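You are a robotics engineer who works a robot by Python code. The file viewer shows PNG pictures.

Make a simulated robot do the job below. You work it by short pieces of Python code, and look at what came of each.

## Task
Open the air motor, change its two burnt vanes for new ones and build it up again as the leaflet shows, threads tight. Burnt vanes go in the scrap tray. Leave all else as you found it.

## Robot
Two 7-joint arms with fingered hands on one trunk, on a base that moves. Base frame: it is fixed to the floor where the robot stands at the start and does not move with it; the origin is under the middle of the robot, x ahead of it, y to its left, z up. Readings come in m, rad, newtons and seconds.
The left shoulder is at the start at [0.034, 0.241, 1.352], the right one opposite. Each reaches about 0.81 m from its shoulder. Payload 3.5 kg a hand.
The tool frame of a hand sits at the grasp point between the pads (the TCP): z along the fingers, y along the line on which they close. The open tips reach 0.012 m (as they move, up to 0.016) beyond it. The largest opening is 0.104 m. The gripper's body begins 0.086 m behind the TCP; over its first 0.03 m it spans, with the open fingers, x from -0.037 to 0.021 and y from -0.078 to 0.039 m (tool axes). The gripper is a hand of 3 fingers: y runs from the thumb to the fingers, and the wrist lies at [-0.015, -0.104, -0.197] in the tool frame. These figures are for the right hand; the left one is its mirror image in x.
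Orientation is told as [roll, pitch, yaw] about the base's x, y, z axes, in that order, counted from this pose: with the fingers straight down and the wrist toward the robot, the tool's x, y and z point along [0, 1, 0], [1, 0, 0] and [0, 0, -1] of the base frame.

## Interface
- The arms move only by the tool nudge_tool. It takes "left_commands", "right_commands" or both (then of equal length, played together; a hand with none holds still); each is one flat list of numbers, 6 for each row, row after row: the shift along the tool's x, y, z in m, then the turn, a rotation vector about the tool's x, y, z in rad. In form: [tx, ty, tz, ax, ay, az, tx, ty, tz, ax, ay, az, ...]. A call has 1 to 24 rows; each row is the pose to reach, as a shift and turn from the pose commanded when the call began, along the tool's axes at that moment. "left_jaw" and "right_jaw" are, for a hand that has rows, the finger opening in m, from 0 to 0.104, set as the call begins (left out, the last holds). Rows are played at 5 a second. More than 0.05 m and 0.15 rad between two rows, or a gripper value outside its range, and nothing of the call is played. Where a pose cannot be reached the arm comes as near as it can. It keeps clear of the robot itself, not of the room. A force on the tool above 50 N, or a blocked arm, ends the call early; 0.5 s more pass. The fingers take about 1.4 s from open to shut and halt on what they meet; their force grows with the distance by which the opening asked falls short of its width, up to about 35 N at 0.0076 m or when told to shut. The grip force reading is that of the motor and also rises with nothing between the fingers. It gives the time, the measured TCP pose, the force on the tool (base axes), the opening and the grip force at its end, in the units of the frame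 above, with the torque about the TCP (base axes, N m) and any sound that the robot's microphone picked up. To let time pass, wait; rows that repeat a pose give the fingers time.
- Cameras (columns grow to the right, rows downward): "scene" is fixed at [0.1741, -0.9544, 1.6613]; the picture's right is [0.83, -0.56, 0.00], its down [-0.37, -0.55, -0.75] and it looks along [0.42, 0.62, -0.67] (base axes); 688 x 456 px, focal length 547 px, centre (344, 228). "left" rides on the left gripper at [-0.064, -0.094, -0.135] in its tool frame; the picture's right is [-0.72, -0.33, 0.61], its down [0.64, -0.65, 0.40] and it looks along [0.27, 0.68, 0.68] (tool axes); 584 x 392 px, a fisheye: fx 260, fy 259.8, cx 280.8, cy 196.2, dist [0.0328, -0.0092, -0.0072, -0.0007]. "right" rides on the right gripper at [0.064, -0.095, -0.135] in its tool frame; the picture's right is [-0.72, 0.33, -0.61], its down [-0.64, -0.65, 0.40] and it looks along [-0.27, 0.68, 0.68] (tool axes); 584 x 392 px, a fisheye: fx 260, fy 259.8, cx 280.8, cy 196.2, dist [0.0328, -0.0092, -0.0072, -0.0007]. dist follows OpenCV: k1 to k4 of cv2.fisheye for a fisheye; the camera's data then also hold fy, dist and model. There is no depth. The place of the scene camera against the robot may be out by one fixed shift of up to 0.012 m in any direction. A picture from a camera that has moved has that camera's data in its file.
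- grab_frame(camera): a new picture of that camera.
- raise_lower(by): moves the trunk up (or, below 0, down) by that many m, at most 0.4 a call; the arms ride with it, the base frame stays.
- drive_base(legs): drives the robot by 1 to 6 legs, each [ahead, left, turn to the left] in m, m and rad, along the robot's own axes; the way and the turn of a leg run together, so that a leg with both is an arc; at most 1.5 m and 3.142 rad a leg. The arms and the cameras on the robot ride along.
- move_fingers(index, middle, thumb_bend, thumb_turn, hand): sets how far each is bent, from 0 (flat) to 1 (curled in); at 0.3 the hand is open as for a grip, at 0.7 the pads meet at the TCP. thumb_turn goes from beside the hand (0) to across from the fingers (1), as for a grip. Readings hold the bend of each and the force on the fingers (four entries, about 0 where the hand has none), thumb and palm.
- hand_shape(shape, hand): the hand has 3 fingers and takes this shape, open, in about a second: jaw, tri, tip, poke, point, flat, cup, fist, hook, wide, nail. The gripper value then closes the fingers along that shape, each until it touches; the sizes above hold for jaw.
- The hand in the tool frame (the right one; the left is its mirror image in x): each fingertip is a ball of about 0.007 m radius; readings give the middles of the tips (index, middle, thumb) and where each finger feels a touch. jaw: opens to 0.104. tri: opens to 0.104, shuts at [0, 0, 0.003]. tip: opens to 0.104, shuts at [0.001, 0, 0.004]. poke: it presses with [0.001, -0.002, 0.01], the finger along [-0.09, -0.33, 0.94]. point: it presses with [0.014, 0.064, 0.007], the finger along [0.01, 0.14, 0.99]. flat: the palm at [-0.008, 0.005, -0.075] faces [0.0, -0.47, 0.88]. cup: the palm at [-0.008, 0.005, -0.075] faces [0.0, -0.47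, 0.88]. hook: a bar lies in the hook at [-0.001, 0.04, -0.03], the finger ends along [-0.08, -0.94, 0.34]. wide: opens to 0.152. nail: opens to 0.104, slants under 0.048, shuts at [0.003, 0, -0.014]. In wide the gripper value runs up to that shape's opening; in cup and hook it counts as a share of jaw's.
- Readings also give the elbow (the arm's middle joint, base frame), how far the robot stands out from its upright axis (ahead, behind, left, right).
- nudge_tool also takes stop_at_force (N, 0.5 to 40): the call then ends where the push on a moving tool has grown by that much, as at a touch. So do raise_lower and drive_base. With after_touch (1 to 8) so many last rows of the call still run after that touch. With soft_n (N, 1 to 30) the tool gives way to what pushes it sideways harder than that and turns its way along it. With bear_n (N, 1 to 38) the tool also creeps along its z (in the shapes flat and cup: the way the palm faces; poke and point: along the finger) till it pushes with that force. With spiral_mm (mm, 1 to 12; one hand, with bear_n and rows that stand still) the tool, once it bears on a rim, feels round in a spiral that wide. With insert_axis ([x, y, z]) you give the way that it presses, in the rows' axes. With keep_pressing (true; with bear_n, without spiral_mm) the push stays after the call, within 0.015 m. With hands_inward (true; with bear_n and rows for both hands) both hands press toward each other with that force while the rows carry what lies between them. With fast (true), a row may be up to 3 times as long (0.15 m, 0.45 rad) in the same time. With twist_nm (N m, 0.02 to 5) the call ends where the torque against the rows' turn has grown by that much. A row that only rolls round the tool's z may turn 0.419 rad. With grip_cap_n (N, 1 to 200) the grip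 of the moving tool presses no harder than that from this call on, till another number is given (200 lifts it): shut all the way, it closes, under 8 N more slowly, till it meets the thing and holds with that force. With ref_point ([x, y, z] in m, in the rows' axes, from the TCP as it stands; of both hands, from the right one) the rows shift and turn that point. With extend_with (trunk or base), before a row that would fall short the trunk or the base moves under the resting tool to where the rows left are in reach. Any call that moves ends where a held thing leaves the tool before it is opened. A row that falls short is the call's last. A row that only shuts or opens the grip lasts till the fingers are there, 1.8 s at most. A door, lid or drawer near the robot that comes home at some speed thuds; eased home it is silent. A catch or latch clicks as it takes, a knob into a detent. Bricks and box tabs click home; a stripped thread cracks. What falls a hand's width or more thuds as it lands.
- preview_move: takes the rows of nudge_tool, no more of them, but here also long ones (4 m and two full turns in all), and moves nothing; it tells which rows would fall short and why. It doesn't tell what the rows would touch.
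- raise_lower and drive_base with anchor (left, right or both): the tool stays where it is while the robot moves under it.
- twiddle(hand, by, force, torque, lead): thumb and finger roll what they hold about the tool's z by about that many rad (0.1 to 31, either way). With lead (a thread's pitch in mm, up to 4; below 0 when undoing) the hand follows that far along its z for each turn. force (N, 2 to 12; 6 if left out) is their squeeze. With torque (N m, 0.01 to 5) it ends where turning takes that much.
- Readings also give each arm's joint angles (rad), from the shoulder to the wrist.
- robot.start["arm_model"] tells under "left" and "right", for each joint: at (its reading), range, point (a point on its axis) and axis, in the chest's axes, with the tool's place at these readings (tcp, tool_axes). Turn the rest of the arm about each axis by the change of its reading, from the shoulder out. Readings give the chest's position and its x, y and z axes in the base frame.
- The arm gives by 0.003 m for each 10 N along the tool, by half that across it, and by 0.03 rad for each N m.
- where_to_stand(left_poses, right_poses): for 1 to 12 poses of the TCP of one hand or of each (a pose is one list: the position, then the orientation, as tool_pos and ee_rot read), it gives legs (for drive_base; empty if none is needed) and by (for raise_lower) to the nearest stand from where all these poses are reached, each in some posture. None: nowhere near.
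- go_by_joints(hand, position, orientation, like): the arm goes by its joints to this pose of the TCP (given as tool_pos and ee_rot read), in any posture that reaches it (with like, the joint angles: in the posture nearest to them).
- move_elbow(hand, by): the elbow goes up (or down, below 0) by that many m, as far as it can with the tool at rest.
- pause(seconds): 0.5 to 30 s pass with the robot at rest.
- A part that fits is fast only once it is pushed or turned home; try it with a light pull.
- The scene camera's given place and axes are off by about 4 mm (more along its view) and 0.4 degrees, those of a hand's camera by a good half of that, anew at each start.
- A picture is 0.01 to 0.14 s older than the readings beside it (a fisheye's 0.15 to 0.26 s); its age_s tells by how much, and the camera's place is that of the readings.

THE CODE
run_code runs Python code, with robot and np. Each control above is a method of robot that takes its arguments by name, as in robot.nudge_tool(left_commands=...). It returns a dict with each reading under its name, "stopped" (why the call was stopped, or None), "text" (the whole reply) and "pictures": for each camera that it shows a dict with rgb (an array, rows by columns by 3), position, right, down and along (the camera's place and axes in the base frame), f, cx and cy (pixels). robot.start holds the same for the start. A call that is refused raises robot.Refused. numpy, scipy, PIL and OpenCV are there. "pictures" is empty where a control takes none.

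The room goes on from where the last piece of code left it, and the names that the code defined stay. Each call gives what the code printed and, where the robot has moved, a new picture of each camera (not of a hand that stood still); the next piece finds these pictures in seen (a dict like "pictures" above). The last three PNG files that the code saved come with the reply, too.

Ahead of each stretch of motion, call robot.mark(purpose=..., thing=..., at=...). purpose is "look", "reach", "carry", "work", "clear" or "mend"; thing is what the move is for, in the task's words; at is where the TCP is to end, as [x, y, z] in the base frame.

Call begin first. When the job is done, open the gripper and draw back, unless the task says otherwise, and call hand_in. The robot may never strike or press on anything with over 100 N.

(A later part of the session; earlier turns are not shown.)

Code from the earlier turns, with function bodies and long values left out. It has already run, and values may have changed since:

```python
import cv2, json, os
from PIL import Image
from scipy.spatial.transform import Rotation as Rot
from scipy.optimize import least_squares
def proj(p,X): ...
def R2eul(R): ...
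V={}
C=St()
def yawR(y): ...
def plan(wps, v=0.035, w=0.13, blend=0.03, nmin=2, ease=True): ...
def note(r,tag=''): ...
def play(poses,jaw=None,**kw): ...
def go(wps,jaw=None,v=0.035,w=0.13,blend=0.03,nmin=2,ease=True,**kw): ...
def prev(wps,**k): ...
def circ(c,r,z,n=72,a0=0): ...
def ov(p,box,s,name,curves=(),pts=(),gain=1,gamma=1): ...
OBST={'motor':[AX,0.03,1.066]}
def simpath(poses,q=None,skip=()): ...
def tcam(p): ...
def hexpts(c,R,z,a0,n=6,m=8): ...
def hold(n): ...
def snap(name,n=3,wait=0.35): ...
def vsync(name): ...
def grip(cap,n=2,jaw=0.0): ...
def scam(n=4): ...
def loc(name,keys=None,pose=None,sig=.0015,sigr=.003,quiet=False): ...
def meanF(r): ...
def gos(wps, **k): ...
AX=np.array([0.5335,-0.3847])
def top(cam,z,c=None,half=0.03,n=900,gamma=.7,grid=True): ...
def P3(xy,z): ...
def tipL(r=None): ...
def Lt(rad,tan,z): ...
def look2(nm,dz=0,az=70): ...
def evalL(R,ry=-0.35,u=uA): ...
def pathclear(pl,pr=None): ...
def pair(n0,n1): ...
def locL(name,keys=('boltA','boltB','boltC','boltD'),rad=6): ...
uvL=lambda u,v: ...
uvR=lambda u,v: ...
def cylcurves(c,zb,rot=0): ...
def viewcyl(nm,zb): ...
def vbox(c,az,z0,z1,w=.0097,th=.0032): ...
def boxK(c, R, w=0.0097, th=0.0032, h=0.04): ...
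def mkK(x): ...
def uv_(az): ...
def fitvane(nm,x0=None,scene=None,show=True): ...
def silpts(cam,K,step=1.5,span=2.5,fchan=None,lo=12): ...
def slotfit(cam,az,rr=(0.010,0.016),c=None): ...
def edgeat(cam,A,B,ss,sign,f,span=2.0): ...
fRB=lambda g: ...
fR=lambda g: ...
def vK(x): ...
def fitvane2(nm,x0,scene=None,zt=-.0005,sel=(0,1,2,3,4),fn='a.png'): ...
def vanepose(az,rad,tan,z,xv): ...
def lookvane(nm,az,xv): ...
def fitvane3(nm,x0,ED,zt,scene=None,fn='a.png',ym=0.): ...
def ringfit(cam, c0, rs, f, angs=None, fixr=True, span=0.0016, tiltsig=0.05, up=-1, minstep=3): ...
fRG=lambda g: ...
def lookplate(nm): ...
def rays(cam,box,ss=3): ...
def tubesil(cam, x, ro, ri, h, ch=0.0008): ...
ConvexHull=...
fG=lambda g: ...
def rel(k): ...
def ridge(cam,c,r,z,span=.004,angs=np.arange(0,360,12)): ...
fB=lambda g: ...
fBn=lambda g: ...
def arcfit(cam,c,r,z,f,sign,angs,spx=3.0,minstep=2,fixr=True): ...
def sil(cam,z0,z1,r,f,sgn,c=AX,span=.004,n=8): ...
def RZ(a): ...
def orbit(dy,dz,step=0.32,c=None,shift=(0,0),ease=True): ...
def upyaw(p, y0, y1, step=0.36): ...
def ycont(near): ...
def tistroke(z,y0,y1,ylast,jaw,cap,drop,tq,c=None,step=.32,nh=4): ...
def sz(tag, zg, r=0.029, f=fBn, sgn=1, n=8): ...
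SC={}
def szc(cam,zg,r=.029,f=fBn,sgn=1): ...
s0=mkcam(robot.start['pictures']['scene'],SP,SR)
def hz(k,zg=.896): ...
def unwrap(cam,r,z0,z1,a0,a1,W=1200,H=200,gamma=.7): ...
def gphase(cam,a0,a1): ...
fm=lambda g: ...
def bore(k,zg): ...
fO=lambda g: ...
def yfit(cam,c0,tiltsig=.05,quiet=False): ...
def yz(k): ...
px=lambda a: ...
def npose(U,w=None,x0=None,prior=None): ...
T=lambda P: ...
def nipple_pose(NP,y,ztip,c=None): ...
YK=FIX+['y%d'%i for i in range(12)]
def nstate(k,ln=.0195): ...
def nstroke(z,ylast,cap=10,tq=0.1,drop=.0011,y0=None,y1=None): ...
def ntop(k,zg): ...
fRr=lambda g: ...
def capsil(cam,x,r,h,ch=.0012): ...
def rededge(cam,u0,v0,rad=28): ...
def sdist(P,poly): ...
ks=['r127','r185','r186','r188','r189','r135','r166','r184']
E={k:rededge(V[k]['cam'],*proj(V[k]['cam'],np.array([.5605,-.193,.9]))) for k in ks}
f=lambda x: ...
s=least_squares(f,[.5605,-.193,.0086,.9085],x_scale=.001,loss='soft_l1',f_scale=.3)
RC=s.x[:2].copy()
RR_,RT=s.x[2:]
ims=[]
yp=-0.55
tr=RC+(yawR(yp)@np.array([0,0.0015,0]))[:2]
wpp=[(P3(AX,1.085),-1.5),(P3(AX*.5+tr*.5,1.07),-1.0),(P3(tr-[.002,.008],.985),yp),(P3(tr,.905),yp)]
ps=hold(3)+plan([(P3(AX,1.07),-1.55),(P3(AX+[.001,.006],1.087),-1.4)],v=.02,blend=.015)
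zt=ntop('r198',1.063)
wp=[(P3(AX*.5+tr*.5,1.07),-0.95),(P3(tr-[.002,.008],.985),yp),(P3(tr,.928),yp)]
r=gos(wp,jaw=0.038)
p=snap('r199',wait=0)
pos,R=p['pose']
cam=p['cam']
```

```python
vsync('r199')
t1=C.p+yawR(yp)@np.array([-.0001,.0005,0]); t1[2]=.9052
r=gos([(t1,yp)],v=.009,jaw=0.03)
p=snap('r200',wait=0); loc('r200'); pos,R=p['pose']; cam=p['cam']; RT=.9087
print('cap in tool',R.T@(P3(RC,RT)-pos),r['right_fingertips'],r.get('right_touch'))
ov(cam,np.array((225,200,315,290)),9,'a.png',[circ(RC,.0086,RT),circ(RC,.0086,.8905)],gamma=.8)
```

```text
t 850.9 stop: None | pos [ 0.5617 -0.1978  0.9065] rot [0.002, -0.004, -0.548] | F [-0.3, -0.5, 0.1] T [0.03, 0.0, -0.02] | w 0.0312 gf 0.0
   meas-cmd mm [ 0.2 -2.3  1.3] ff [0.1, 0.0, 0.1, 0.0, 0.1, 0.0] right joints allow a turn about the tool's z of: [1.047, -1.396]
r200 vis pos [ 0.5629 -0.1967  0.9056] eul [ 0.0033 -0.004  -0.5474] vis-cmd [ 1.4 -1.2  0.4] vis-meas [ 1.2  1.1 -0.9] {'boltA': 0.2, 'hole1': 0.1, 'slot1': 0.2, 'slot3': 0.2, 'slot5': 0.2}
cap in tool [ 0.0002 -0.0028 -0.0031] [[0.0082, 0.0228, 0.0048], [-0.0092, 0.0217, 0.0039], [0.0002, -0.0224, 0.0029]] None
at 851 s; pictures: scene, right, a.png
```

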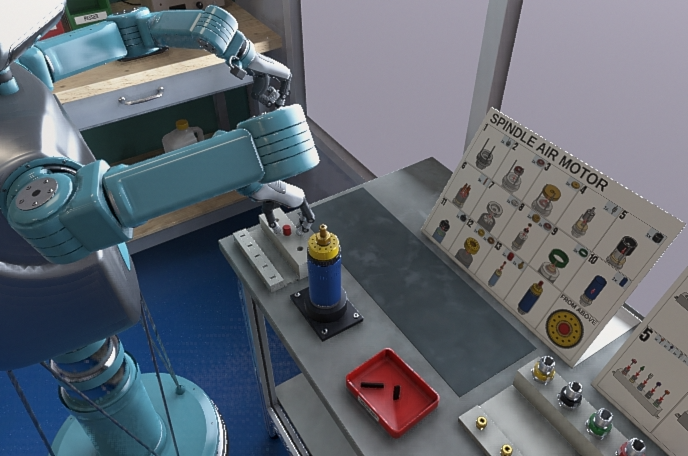

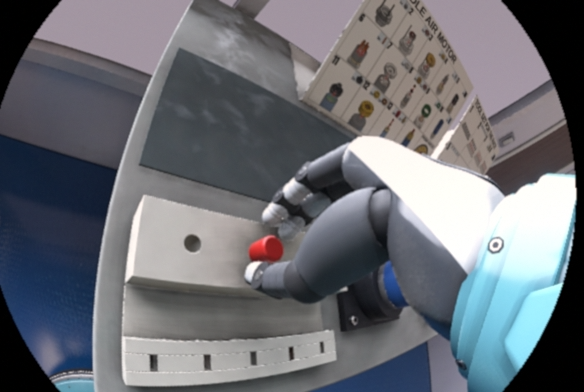

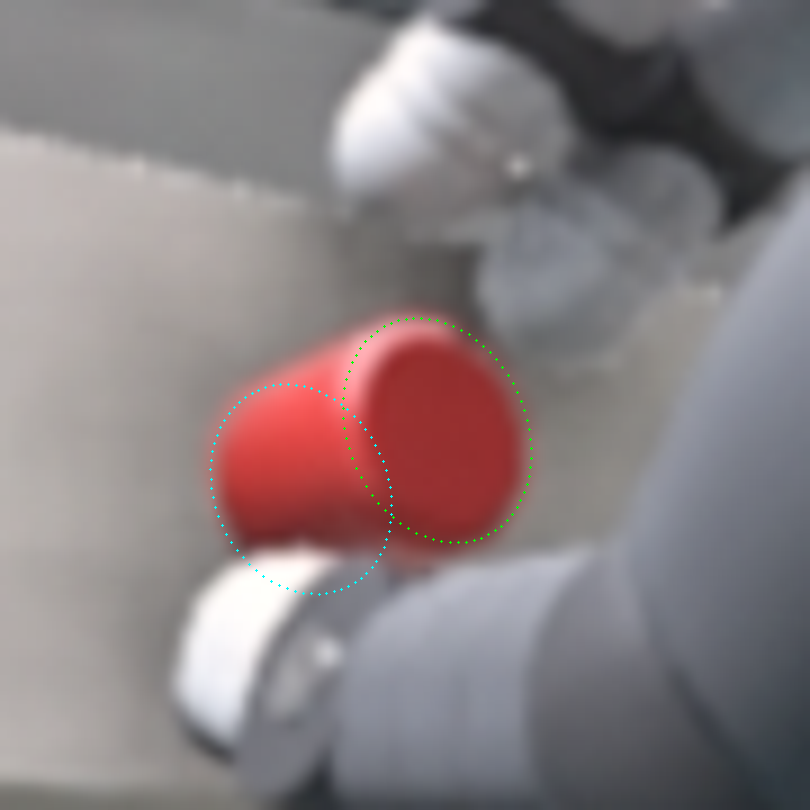

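```python
vsync('r200')
t1=C.p+yawR(yp)@np.array([0,-.0035,0])
r=gos([(t1,None)],v=.003)
p=snap('r201',wait=0); loc('r201'); pos,R=p['pose']; ct=R.T@(P3(RC,RT)-pos); print('cap in tool',ct)
if abs(ct[1]-.001)<.0018 and abs(ct[0])<.002:
    r=grip(6,2)
    p=snap('r202',wait=0.1); tc=tcam(p)
    ov(tc,np.array((225,200,315,290)),9,'a.png',[circ(ct,.0086,ct[2]),circ(ct,.0086,ct[2]+.018)],gamma=.8)
```

```text
t 851.8 stop: None | pos [ 0.56   -0.1943  0.9068] rot [0.004, -0.004, -0.548] | F [0.4, -0.3, 0.0] T [0.02, 0.0, -0.01] | w 0.0317 gf 0.0
   meas-cmd mm [0.  0.6 1.2] ff [0.0, 0.0, 0.1, 0.0, 0.1, 0.0] right joints allow a turn about the tool's z of: [1.047, -1.396]
r201 vis pos [ 0.5604 -0.1949  0.9057] eul [ 0.0041 -0.0043 -0.5469] vis-cmd [0.5 0.  0.1] vis-meas [ 0.4 -0.6 -1.1] {'boltA': 0.1, 'hole1': 0.1, 'slot1': 0.1, 'slot3': 0.3, 'slot5': 0.3}
cap in tool [-0.0001  0.0003 -0.003 ]
t 853.6 stop: None | pos [ 0.56   -0.1944  0.907 ] rot [0.002, -0.004, -0.548] | F [0.0, -0.3, 0.1] T [-0.01, 0.0, -0.03] | w 0.0101 gf 4.3
   meas-cmd mm [0.  0.5 1.4] ff [1.4, 2.9, 0.0, 0.0, 4.3, 0.0] right joints allow a turn about the tool's z of: [1.047, -1.396]
   tips [[0.0092, 0.0113, 0.004], [-0.0081, 0.0096, 0.0043], [0.0, -0.0156, 0.003]] touch [[0.0053, 0.007, 0.0046], [-0.0049, 0.0058, 0.0046], [0.0, -0.0091, 0.0034]]
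at 854 s; pictures: scene, right, a.png
```

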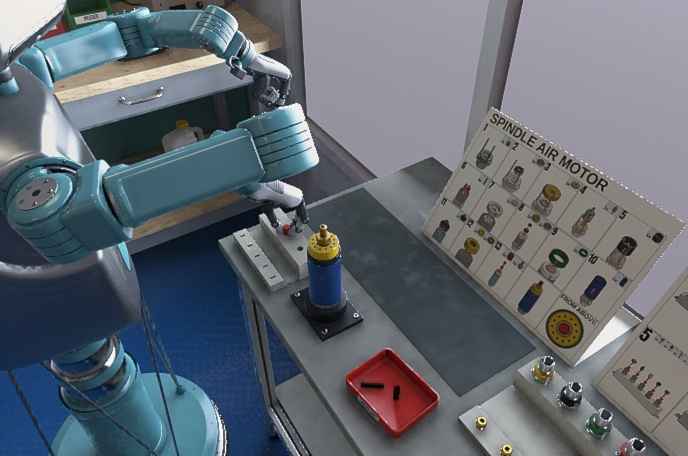

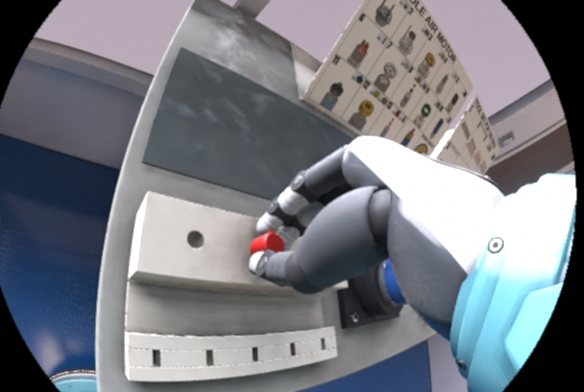

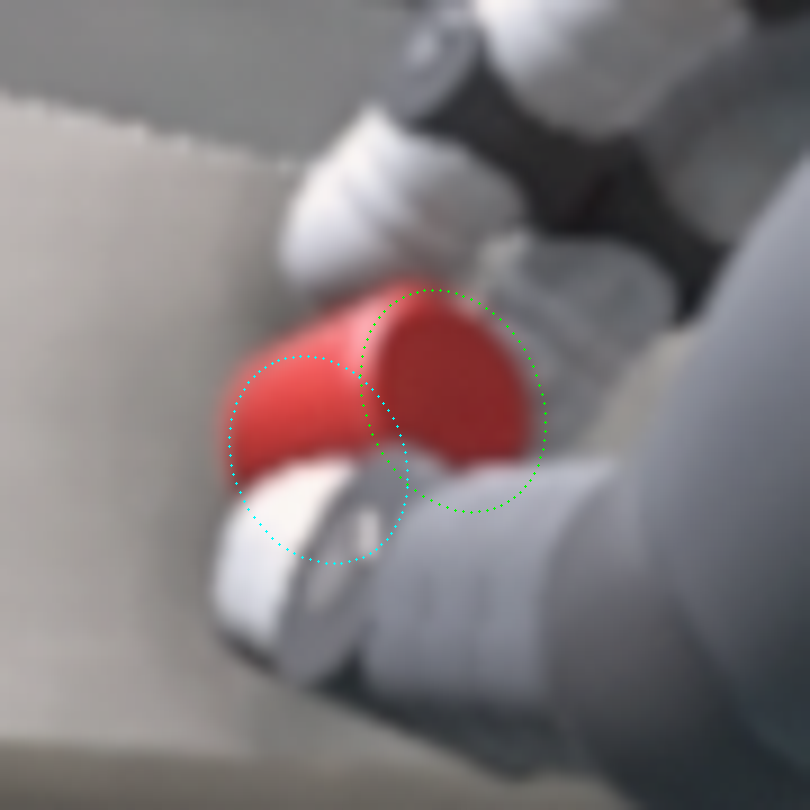

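```python
YR=-0.4; orc=np.array([.0003,-.0003,0]); t0=AX-(yawR(YR)@orc)[:2]
robot.mark(purpose='carry',thing='red dust cap',at=[float(t0[0]),float(t0[1]),1.064])
wp=[(P3(C.p[:2],.95),yp),(P3(C.p[:2]*.65+AX*.35,1.075),-0.5),(P3(C.p[:2]*.2+AX*.8,1.103),YR),(P3(t0,1.102),YR),(P3(t0,1.084),YR)]
pr=prev(wp)
r=gos(wp,v=.03,jaw=0.0,grip_cap_n=8)
print(r['right_fingertips'],r.get('right_touch'))
p=snap('r203',wait=0.1,n=6); loc('r203',YK); pos,R=p['pose']; cam=p['cam']; tc=tcam(p)
print('AX in tool',R.T@(P3(AX,1.063)-pos))
ims=[np.array(ov(tcam(V[k]),np.array((238,215,302,272)),12,None,[circ(ct,.0086,ct[2]),circ(ct,.0086,ct[2]+.018)],gamma=.8)) for k in ('r202','r203')]
Image.fromarray(np.hstack(ims)).save('a.png')
sc=scam(8); ov(sc,np.array((303,195,345,250)),16,'b.png',[circ(AX,.0055,1.063),circ(AX,.0086,pos[2]-.015),circ(AX,.0086,pos[2]+.003)],gamma=.7)
```

```text
11 rows: every row is in reach
right fingertips at the last pose, as now bent (base frame): [[0.548, -0.381, 1.081], [0.541, -0.397, 1.081], [0.521, -0.379, 1.082]]
t 856.8 stop: None | pos [ 0.5356 -0.386   1.0847] rot [0.0, 0.008, -0.404] | F [0.0, -0.1, 0.1] T [0.02, -0.02, 0.01] | w 0.0103 gf 7.8
   meas-cmd mm [ 1.9 -0.9  0.7] ff [3.1, 4.5, 0.0, 0.0, 6.7, 0.0] right joints allow a turn about the tool's z of: [1.92, -4.014]
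[[0.0077, 0.0111, 0.0039], [-0.0082, 0.0095, 0.0041], [0.0012, -0.0132, 0.0034]] [[0.0065, 0.0072, 0.004], [-0.0058, 0.0058, 0.0038], [-0.0006, -0.0075, 0.0032]]
r203 vis pos [ 0.536  -0.3855  1.0854] eul [-0.0002  0.0078 -0.4018] vis-cmd [ 2.3 -0.5  1.4] vis-meas [0.4 0.5 0.7] {'boltA': 0.1, 'boltB': 0.2, 'boltD': 0.1, 'hole1': 0.2, 'slot3': 0.1, 'slot5': 0.0, 'y0': 0.2, 'y1': 0.1, 'y2': 0.0, 'y3': 0.1, 'y4': 0.0, 'y5': 0.1, 'y6': 0.0, 'y7': 0.1, 'y8': 0.2}
AX in tool [-0.0002 -0.0024  0.0224]
at 857 s; pictures: scene, right, a.png, b.png
```

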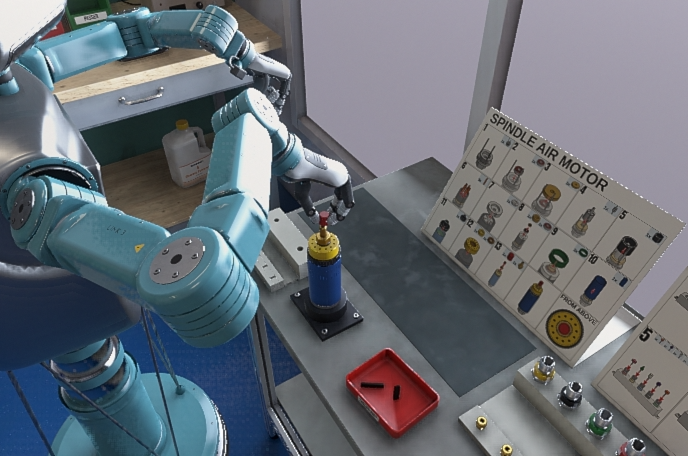

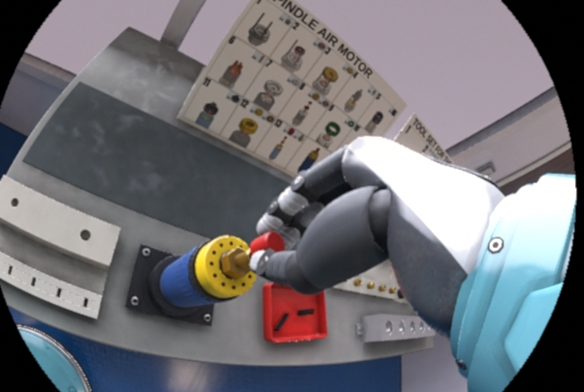

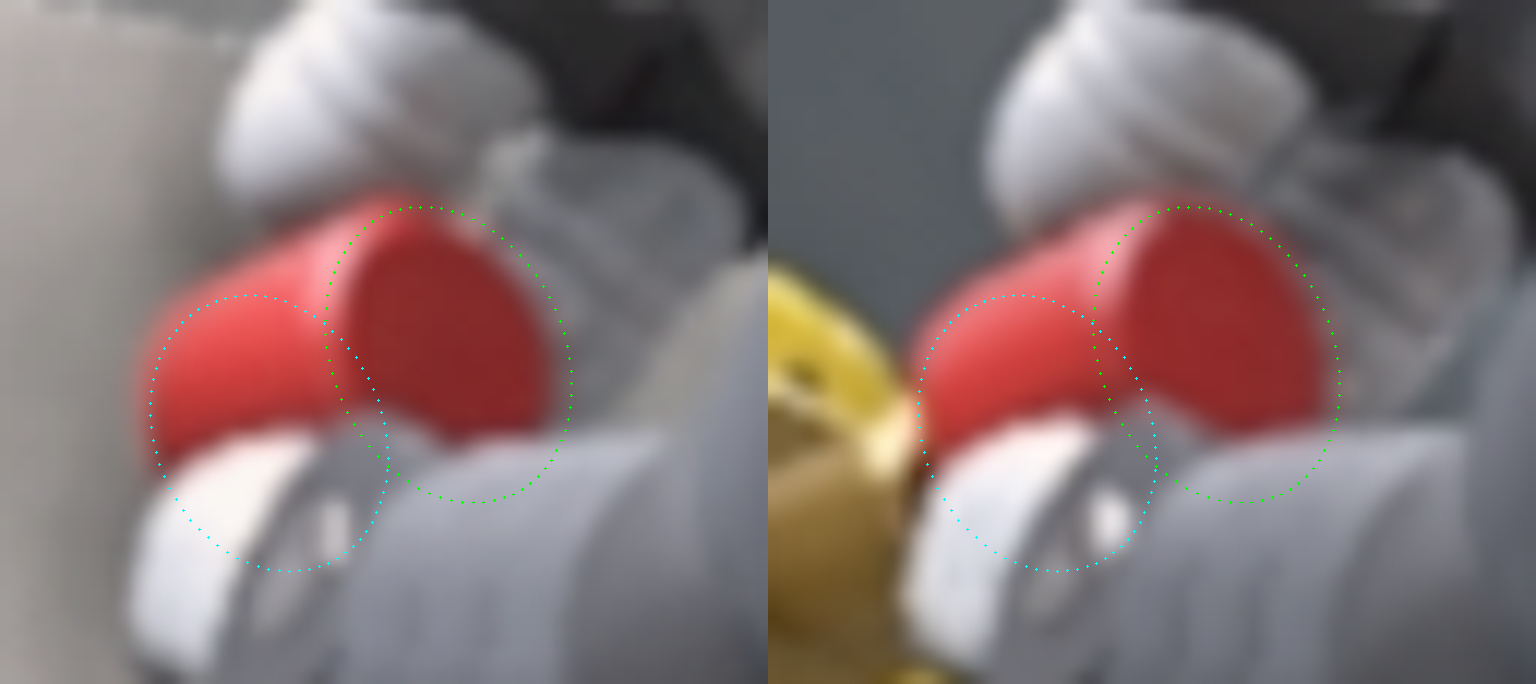

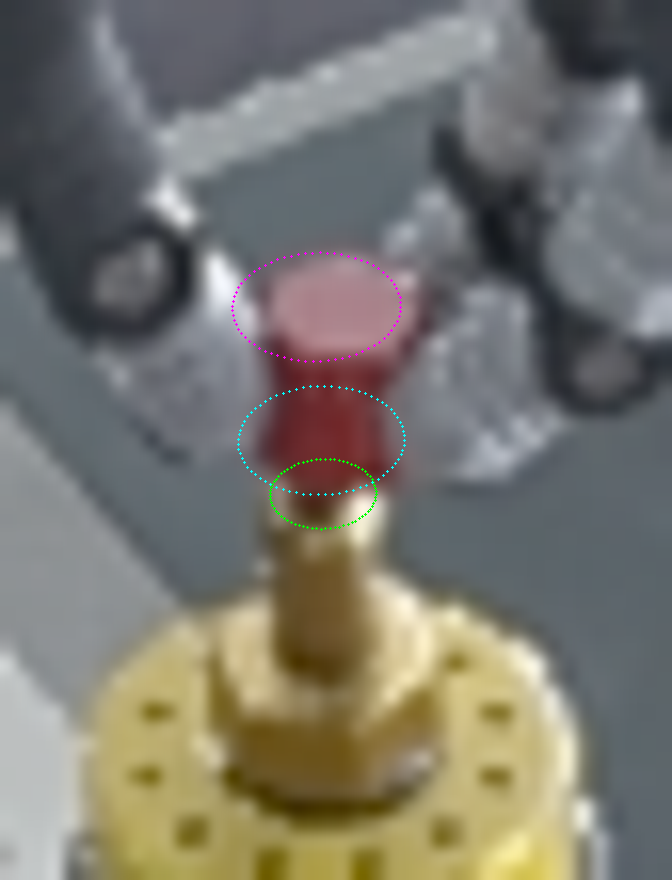

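```python
vsync('r203'); orc=np.array([.0004,.0005,0]); t0=AX-(yawR(YR)@orc)[:2]
r=gos([(P3(C.p[:2]+(t0-C.p[:2])*.9,1.080),YR)],v=.003,stop_at_force=3)
p=snap('r204',wait=0.1,n=6); loc('r204',YK,quiet=True); pos,R=p['pose']; cam=p['cam']; tc=tcam(p)
print(pos,R2eul(R),'AX in tool',R.T@(P3(AX,1.063)-pos))
sc=scam(8); ov(sc,np.array((303,195,345,250)),16,'b.png',[circ(AX,.0055,1.063),circ(AX,.0086,pos[2]-.015),circ(AX,.0086,pos[2]+.003)],gamma=.7)
```

```text
t 857.9 stop: None | pos [ 0.5325 -0.3847  1.0791] rot [-0.002, -0.004, -0.403] | F [0.1, 0.4, -0.2] T [-0.01, -0.03, -0.06] | w 0.0106 gf 8.1
   meas-cmd mm [-0.7  0.2 -0.9] ff [3.0, 4.9, 0.0, 0.0, 6.8, 0.1] right joints allow a turn about the tool's z of: [1.92, -4.189]
[ 0.5335 -0.385   1.0795] [-0.0015 -0.0026 -0.4026] AX in tool [ 0.0003 -0.0002  0.0165]
at 858 s; pictures: scene, right, b.png
```

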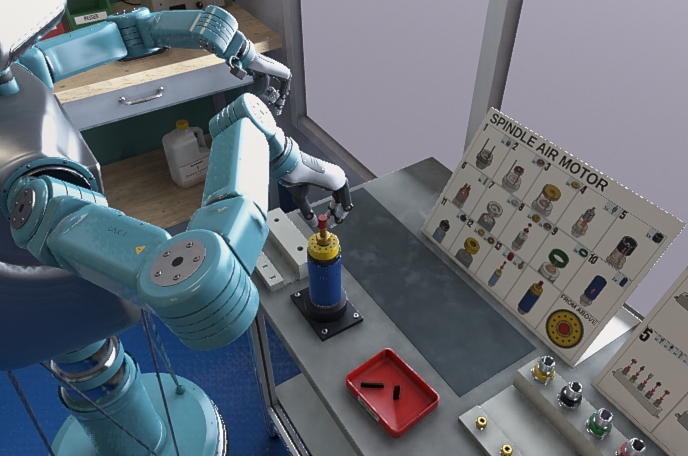

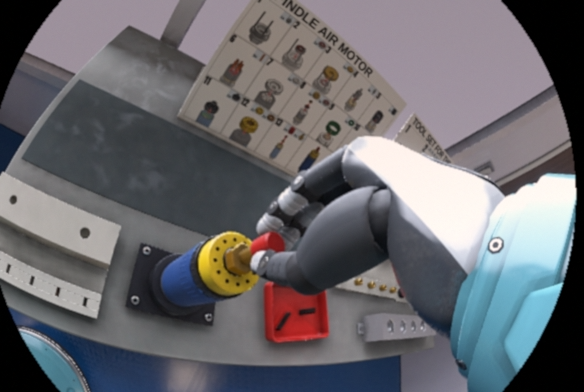

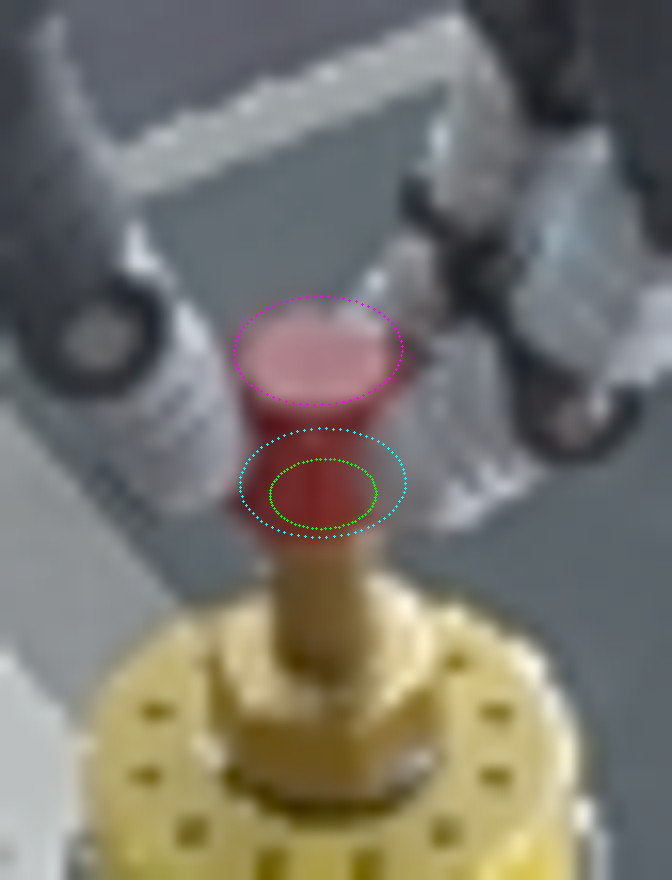

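```python
robot.mark(purpose='work',thing='red dust cap',at=[float(t0[0]),float(t0[1]),1.063])
r=go([(C.p+[0,0,-0.019],None)],v=.002,stop_at_force=3.5,ease=False); print(r['right_fingertips'],r.get('right_touch'))
p=snap('r205',wait=0.1,n=6); loc('r205',YK,quiet=True); pos,R=p['pose']; cam=p['cam']; tc=tcam(p)
print(pos,R2eul(R),'AX in tool',R.T@(P3(AX,1.063)-pos))
sc=scam(8); ov(sc,np.array((303,195,345,250)),16,'b.png',[circ(AX,.0055,1.063),circ(AX,.0086,pos[2]-.015),circ(AX,.0086,pos[2]+.003)],gamma=.7)
ov(tc,np.array((228,215,302,280)),12,'a.png',[circ(ct,.0086,ct[2]),circ(ct,.0086,ct[2]+.018)],gamma=.8)
```

```text
t 860.7 stop: stopped in row 10 (right hand): the force on the tool changed by as much as was asked; the commanded pose now lies on the row's line, as far along as the tool got | pos [ 0.5328 -0.3856  1.0639] rot [-0.002, -0.004, -0.403] | F [0.7, -0.8, 1.8] T [-0.01, -0.01, -0.04] | w 0.0106 gf 8.2
   meas-cmd mm [0. 0. 0.] ff [3.3, 5.2, 0.0, 0.1, 7.0, 0.0] right joints allow a turn about the tool's z of: [1.92, -4.189] / stopped in row 10 (right hand): the force on the tool changed by as much as was asked; the commanded pose now lies on the row's line, as far along as the tool got
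[[0.0077, 0.0111, 0.0039], [-0.0082, 0.0095, 0.0041], [-0.0001, -0.0134, 0.0023]] [[0.005, 0.0068, 0.0047], [-0.0059, 0.0057, 0.0036], [0.0004, -0.0074, 0.0016]]
[ 0.5331 -0.3849  1.0638] [-0.0013 -0.0024 -0.403 ] AX in tool [0.0003 0.0002 0.0008]
at 861 s; pictures: scene, right, b.png, a.png
```

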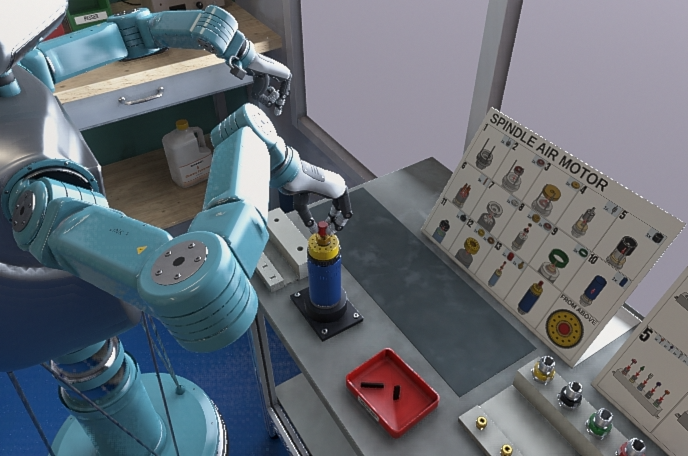

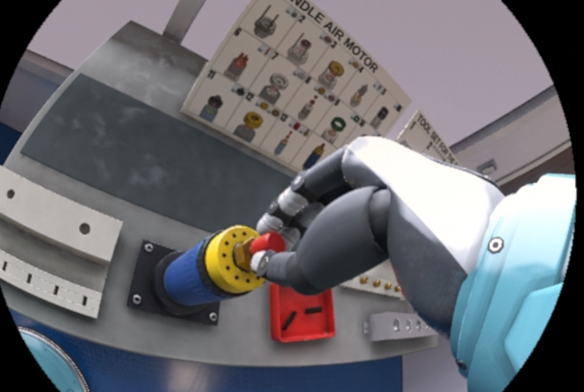

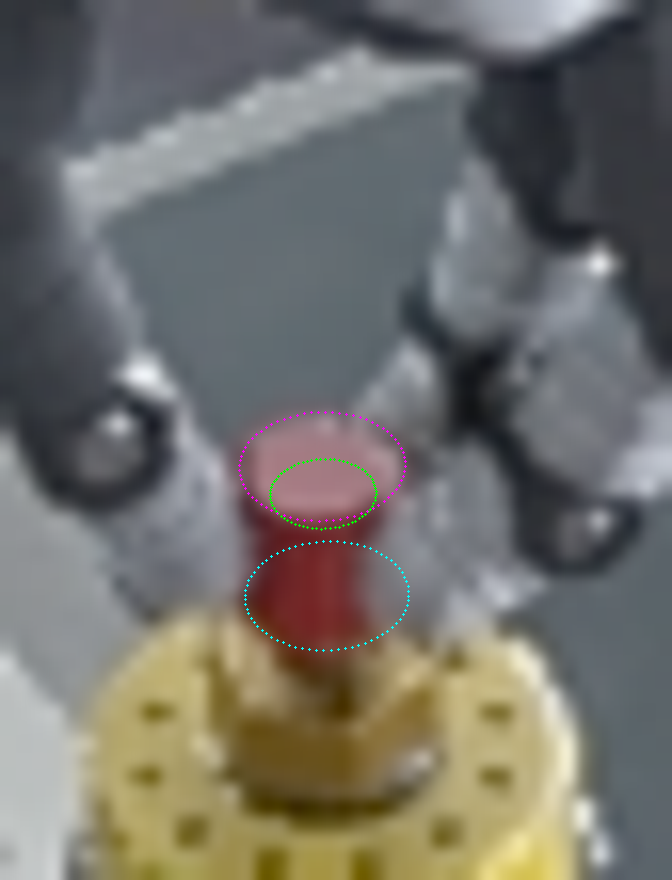

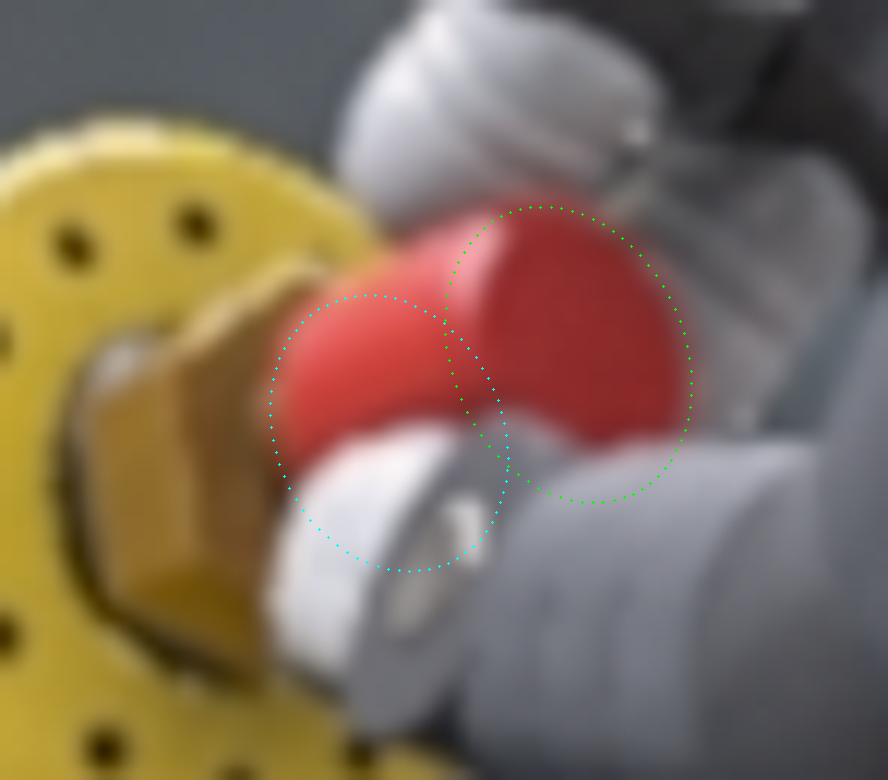

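```python
r=play(hold(8),jaw=0.0,grip_cap_n=15,bear_n=12); print(r['right_fingertips'],r.get('right_touch'))
p=snap('r206',wait=0.1,n=6); loc('r206',YK,quiet=True); pos,R=p['pose']; cam=p['cam']; tc=tcam(p)
print(pos,R2eul(R),'AX in tool',R.T@(P3(AX,1.063)-pos))
sc=scam(8); SC['red1']=sc
ims=[np.array(ov(c,np.array((303,205,345,250)),16,None,[circ(AX,.0086,1.066),circ(AX,.0086,1.048)],gamma=.7)) for c in (s0,sc)]
Image.fromarray(np.hstack(ims)).save('b.png')
ov(tc,np.array((228,215,302,280)),12,'a.png',[circ(ct,.0086,ct[2]),circ(ct,.0086,ct[2]+.018)],gamma=.8)
```

```text
t 862.4 stop: None | pos [ 0.5328 -0.3856  1.0608] rot [-0.001, -0.011, -0.404] | F [-0.4, -0.9, 12.7] T [-0.03, 0.0, 0.0] | w 0.0106 gf 14.9
   meas-cmd mm [0. 0. 0.] ff [7.0, 10.8, 0.0, 0.1, 15.3, 0.1] right joints allow a turn about the tool's z of: [1.745, -4.189] / heard: snap
[[0.0085, 0.0102, 0.0024], [-0.0091, 0.0092, 0.0031], [0.0004, -0.0134, 0.0032]] [[0.0068, 0.006, 0.0037], [-0.0063, 0.0057, 0.0059], [0.0006, -0.0082, 0.0034]]
[ 0.5336 -0.3851  1.061 ] [-0.0003 -0.0102 -0.4024] AX in tool [ 0.0003 -0.0002 -0.002 ]
at 862 s; pictures: scene, right, b.png, a.png
```

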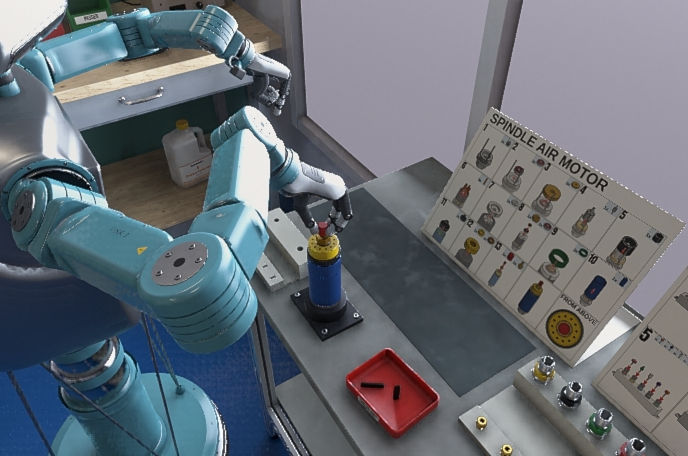

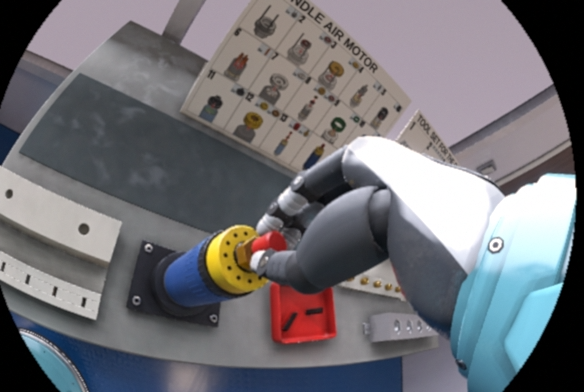

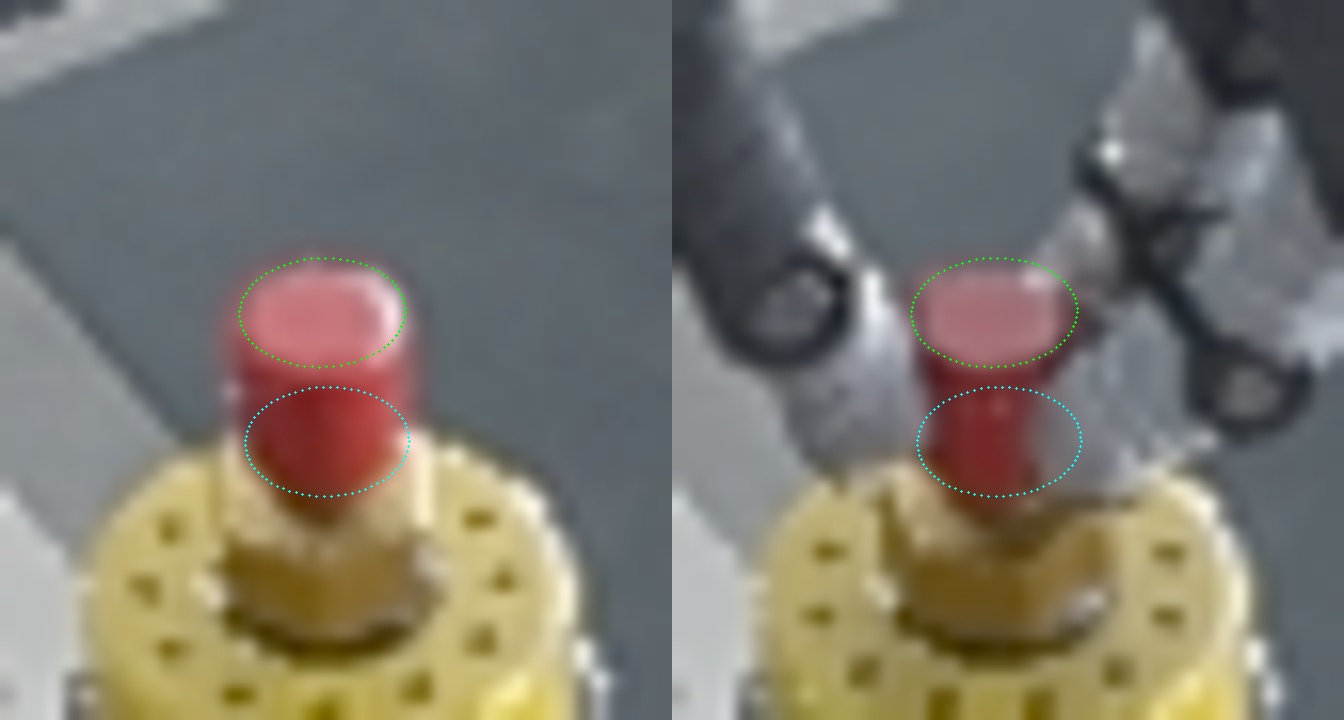

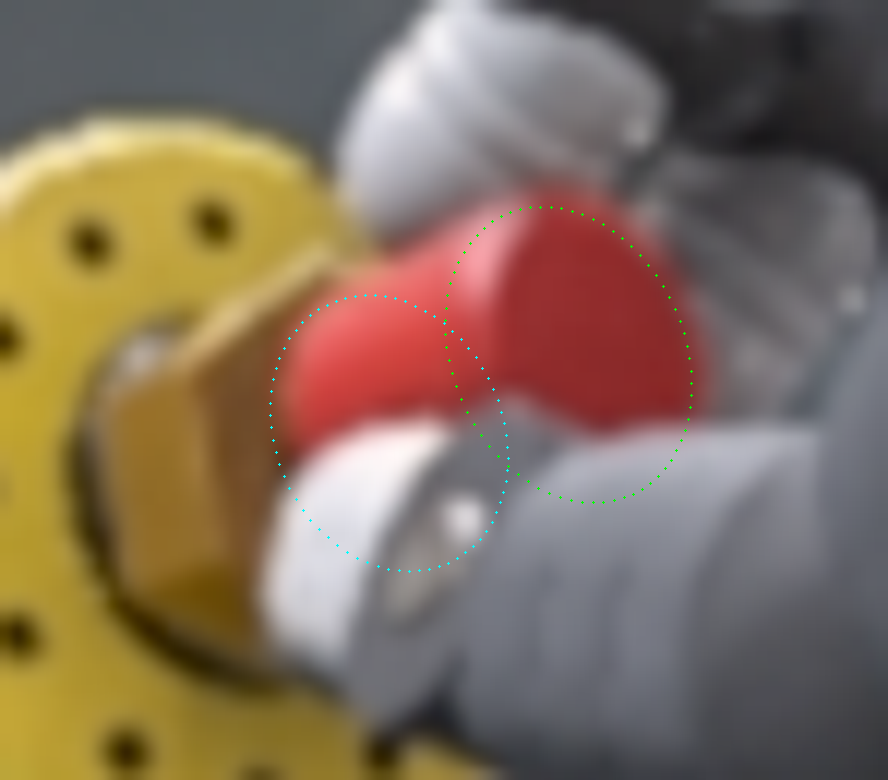

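```python
r=go([(C.p+[0,0,0.013],None)],v=.0012,stop_at_force=14.7,ease=False); print(r['right_fingertips'],meanF(r))
p=snap('r207',wait=0.1,n=6); loc('r207',YK,quiet=True); pos,R=p['pose']; print(pos)
sc=scam(8)
ims=[np.array(ov(c,np.array((303,205,345,250)),16,None,[circ(AX,.0086,1.066),circ(AX,.0086,1.048)],gamma=.7)) for c in (SC['red1'],sc)]
Image.fromarray(np.hstack(ims)).save('b.png')
```

```text
t 865.0 stop: None | pos [ 0.5335 -0.3849  1.0693] rot [-0.002, -0.003, -0.403] | F [0.0, -0.1, 0.0] T [-0.02, -0.01, -0.01] | w 0.0087 gf 10.1
   meas-cmd mm [ 0.7  0.7 -4.5] ff [4.6, 6.2, 0.0, 0.0, 9.0, 0.0] right joints allow a turn about the tool's z of: [1.92, -4.189] / heard: pop
[[0.008, 0.0108, 0.0034], [-0.0093, 0.0108, 0.0043], [-0.0011, -0.0136, 0.0028]] [ 0.  -0.1  0. ]
[ 0.5328 -0.3846  1.068 ]
at 865 s; pictures: scene, right, b.png
```

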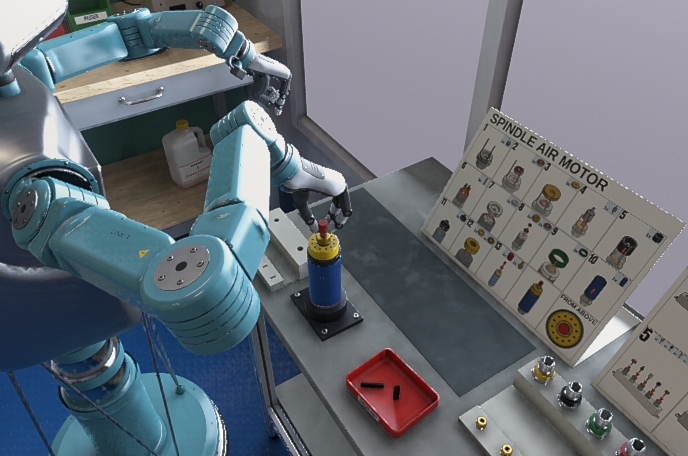

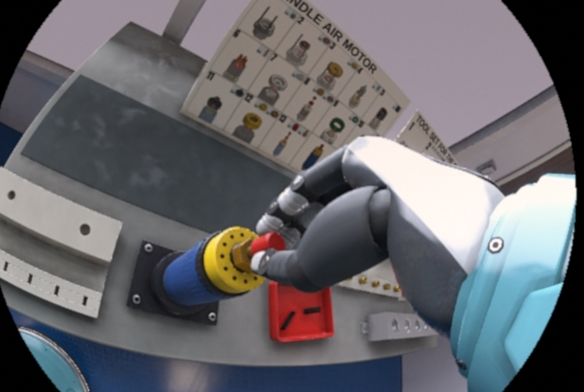

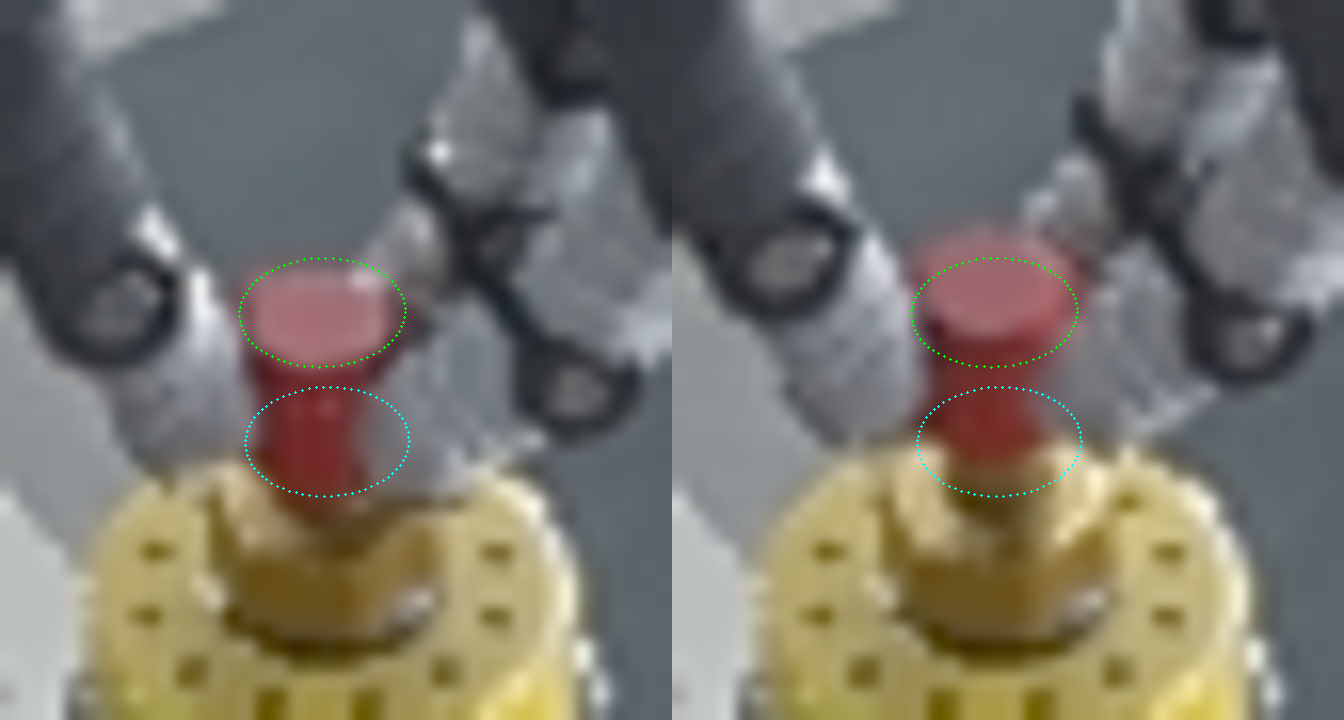

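```python
robot.mark(purpose='mend',thing='red dust cap',at=[float(t0[0]),float(t0[1]),1.063])
vsync('r207')
r=gos([(P3(C.p[:2]+[.0003,0],1.081),YR)],v=.005,grip_cap_n=9,jaw=0.0)
p=snap('r208',wait=0.05,n=6); loc('r208',YK,quiet=True); pos,R=p['pose']; tc=tcam(p)
print(pos,R2eul(R),'AX in tool',R.T@(P3(AX,1.063)-pos),r['right_fingertips'])
sc=scam(8); ov(sc,np.array((303,195,345,250)),16,'b.png',[circ(AX,.0055,1.063),circ(AX,.0086,pos[2]-.015),circ(AX,.0086,pos[2]+.003)],gamma=.7)
ims=[np.array(ov(tcam(V[k]),np.array((238,215,302,272)),12,None,[circ(ct,.0086,ct[2]),circ(ct,.0086,ct[2]+.018)],gamma=.8)) for k in ('r204','r208')]
Image.fromarray(np.hstack(ims)).save('a.png')
```

```text
t 866.5 stop: None | pos [ 0.5325 -0.3855  1.0813] rot [-0.001, -0.004, -0.394] | F [0.4, 0.7, -0.7] T [-0.01, 0.02, 0.03] | w 0.0089 gf 6.5
   meas-cmd mm [-0.6 -0.9  0.3] ff [3.1, 4.0, 0.1, 0.1, 5.9, 0.1] right joints allow a turn about the tool's z of: [1.92, -4.014]
[ 0.5325 -0.3857  1.0812] [-0.0009 -0.0031 -0.3929] AX in tool [0.0013 0.0005 0.0182] [[0.008, 0.0108, 0.0034], [-0.0093, 0.0108, 0.0043], [0.0002, -0.014, 0.0024]]
at 867 s; pictures: scene, right, b.png, a.png
```

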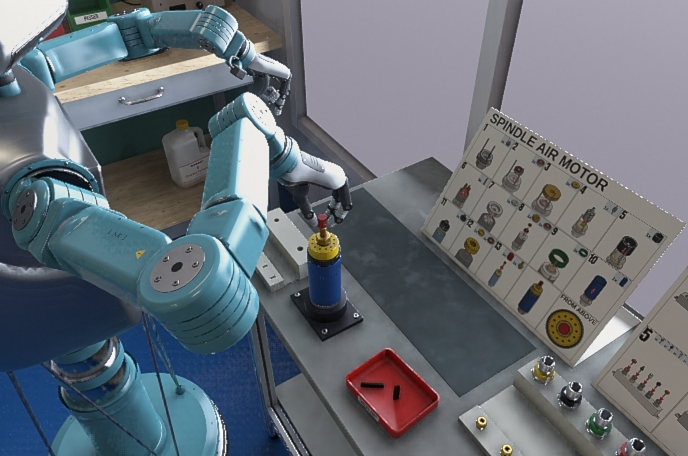

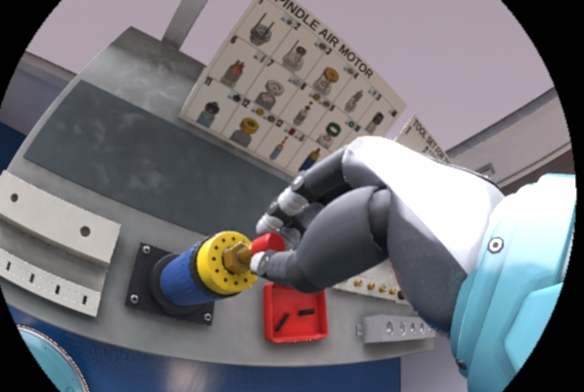

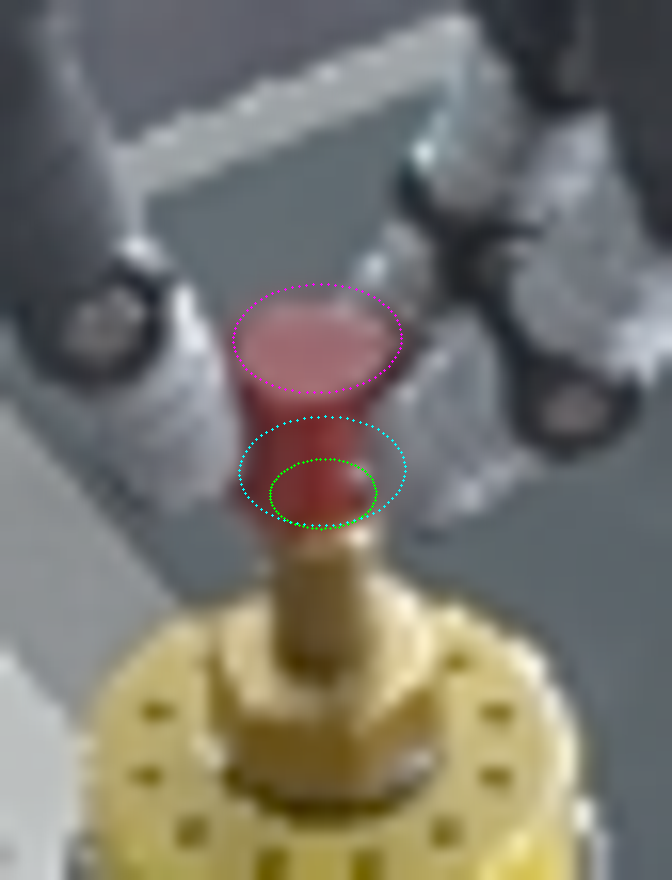

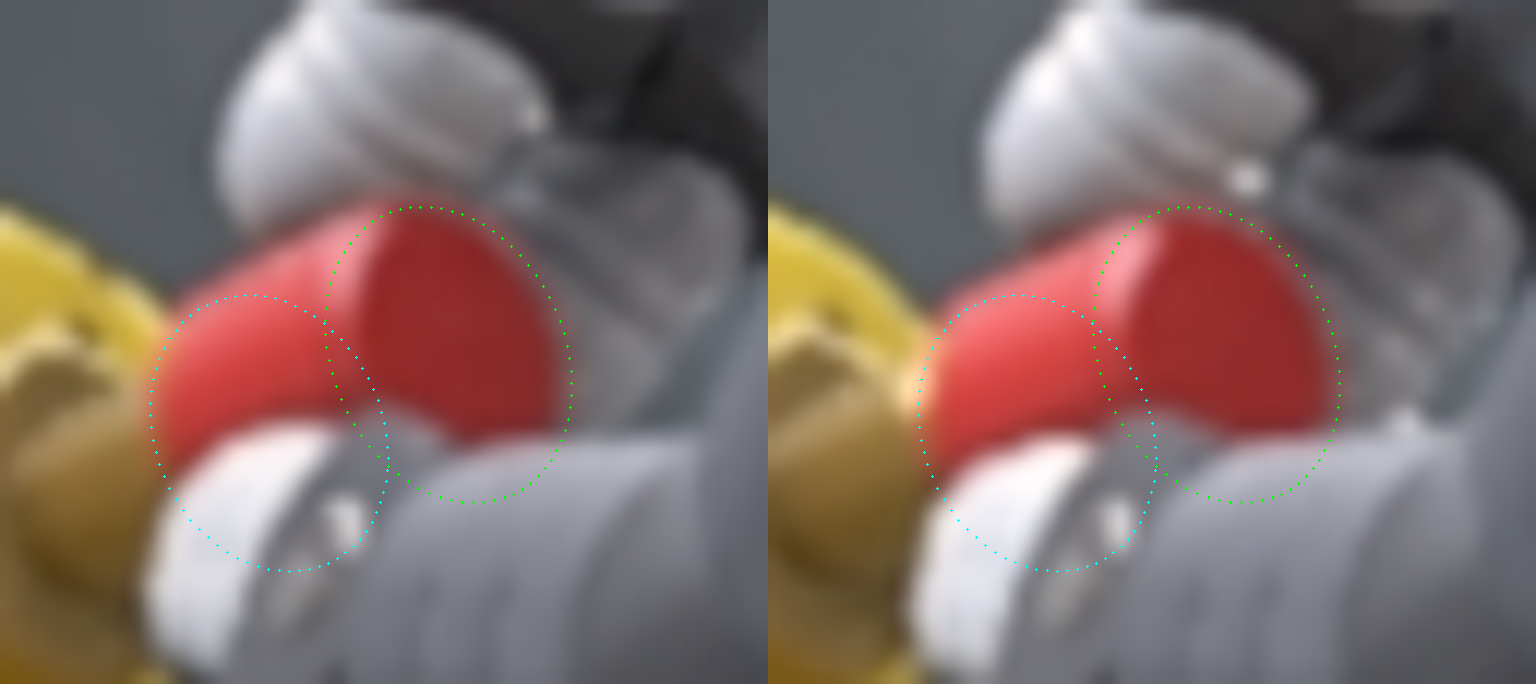

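```python
vsync('r208')
p1=C.p+[.0007,.0006,-.0012]
r=go([(p1,None),(p1+[0,0,-0.0195],None)],v=.002,stop_at_force=3.5,ease=False,blend=0)
p=snap('r209',wait=0.05,n=3); loc('r209',YK,quiet=True); pos,R=p['pose']; print(pos,'AX in tool',R.T@(P3(AX,1.063)-pos))
if pos[2]<1.067:
    r=play(hold(8),jaw=0.0,grip_cap_n=15,bear_n=12)
    p=snap('r210',wait=0.05,n=3); loc('r210',YK,quiet=True); pos,R=p['pose']; print(pos,'AX in tool',R.T@(P3(AX,1.063)-pos))
sc=scam(8)
ims=[np.array(ov(c,np.array((303,205,345,250)),16,None,[circ(AX,.0086,1.066),circ(AX,.0086,1.048)],gamma=.7)) for c in (SC['red1'],sc)]
Image.fromarray(np.hstack(ims)).save('b.png')
```

```text
t 869.5 stop: stopped in row 11 (right hand): the force on the tool changed by as much as was asked; the commanded pose now lies on the row's line, as far along as the tool got | pos [ 0.5335 -0.3844  1.0626] rot [-0.001, -0.004, -0.394] | F [0.0, -0.2, 2.1] T [0.0, 0.02, -0.04] | w 0.0089 gf 8.5
   meas-cmd mm [0. 0. 0.] ff [4.0, 5.2, 0.1, 0.1, 7.7, 0.0] right joints allow a turn about the tool's z of: [1.92, -4.189] / stopped in row 11 (right hand): the force on the tool changed by as much as was asked; the commanded pose now lies on the row's line, as far along as the tool got
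[ 0.5335 -0.3845  1.0638] AX in tool [-0.0001  0.0001  0.0008]
t 871.2 stop: None | pos [ 0.5322 -0.3842  1.061 ] rot [0.001, -0.005, -0.396] | F [-1.2, -2.3, 11.9] T [-0.01, -0.02, 0.0] | w 0.0101 gf 14.7
   meas-cmd mm [0. 0. 0.] ff [6.7, 10.8, 0.0, 0.0, 16.2, 0.1] right joints allow a turn about the tool's z of: [1.92, -4.189] / heard: snap
[ 0.5335 -0.3847  1.0609] AX in tool [-0.     -0.     -0.0021]
at 871 s; pictures: scene, right, b.png
```

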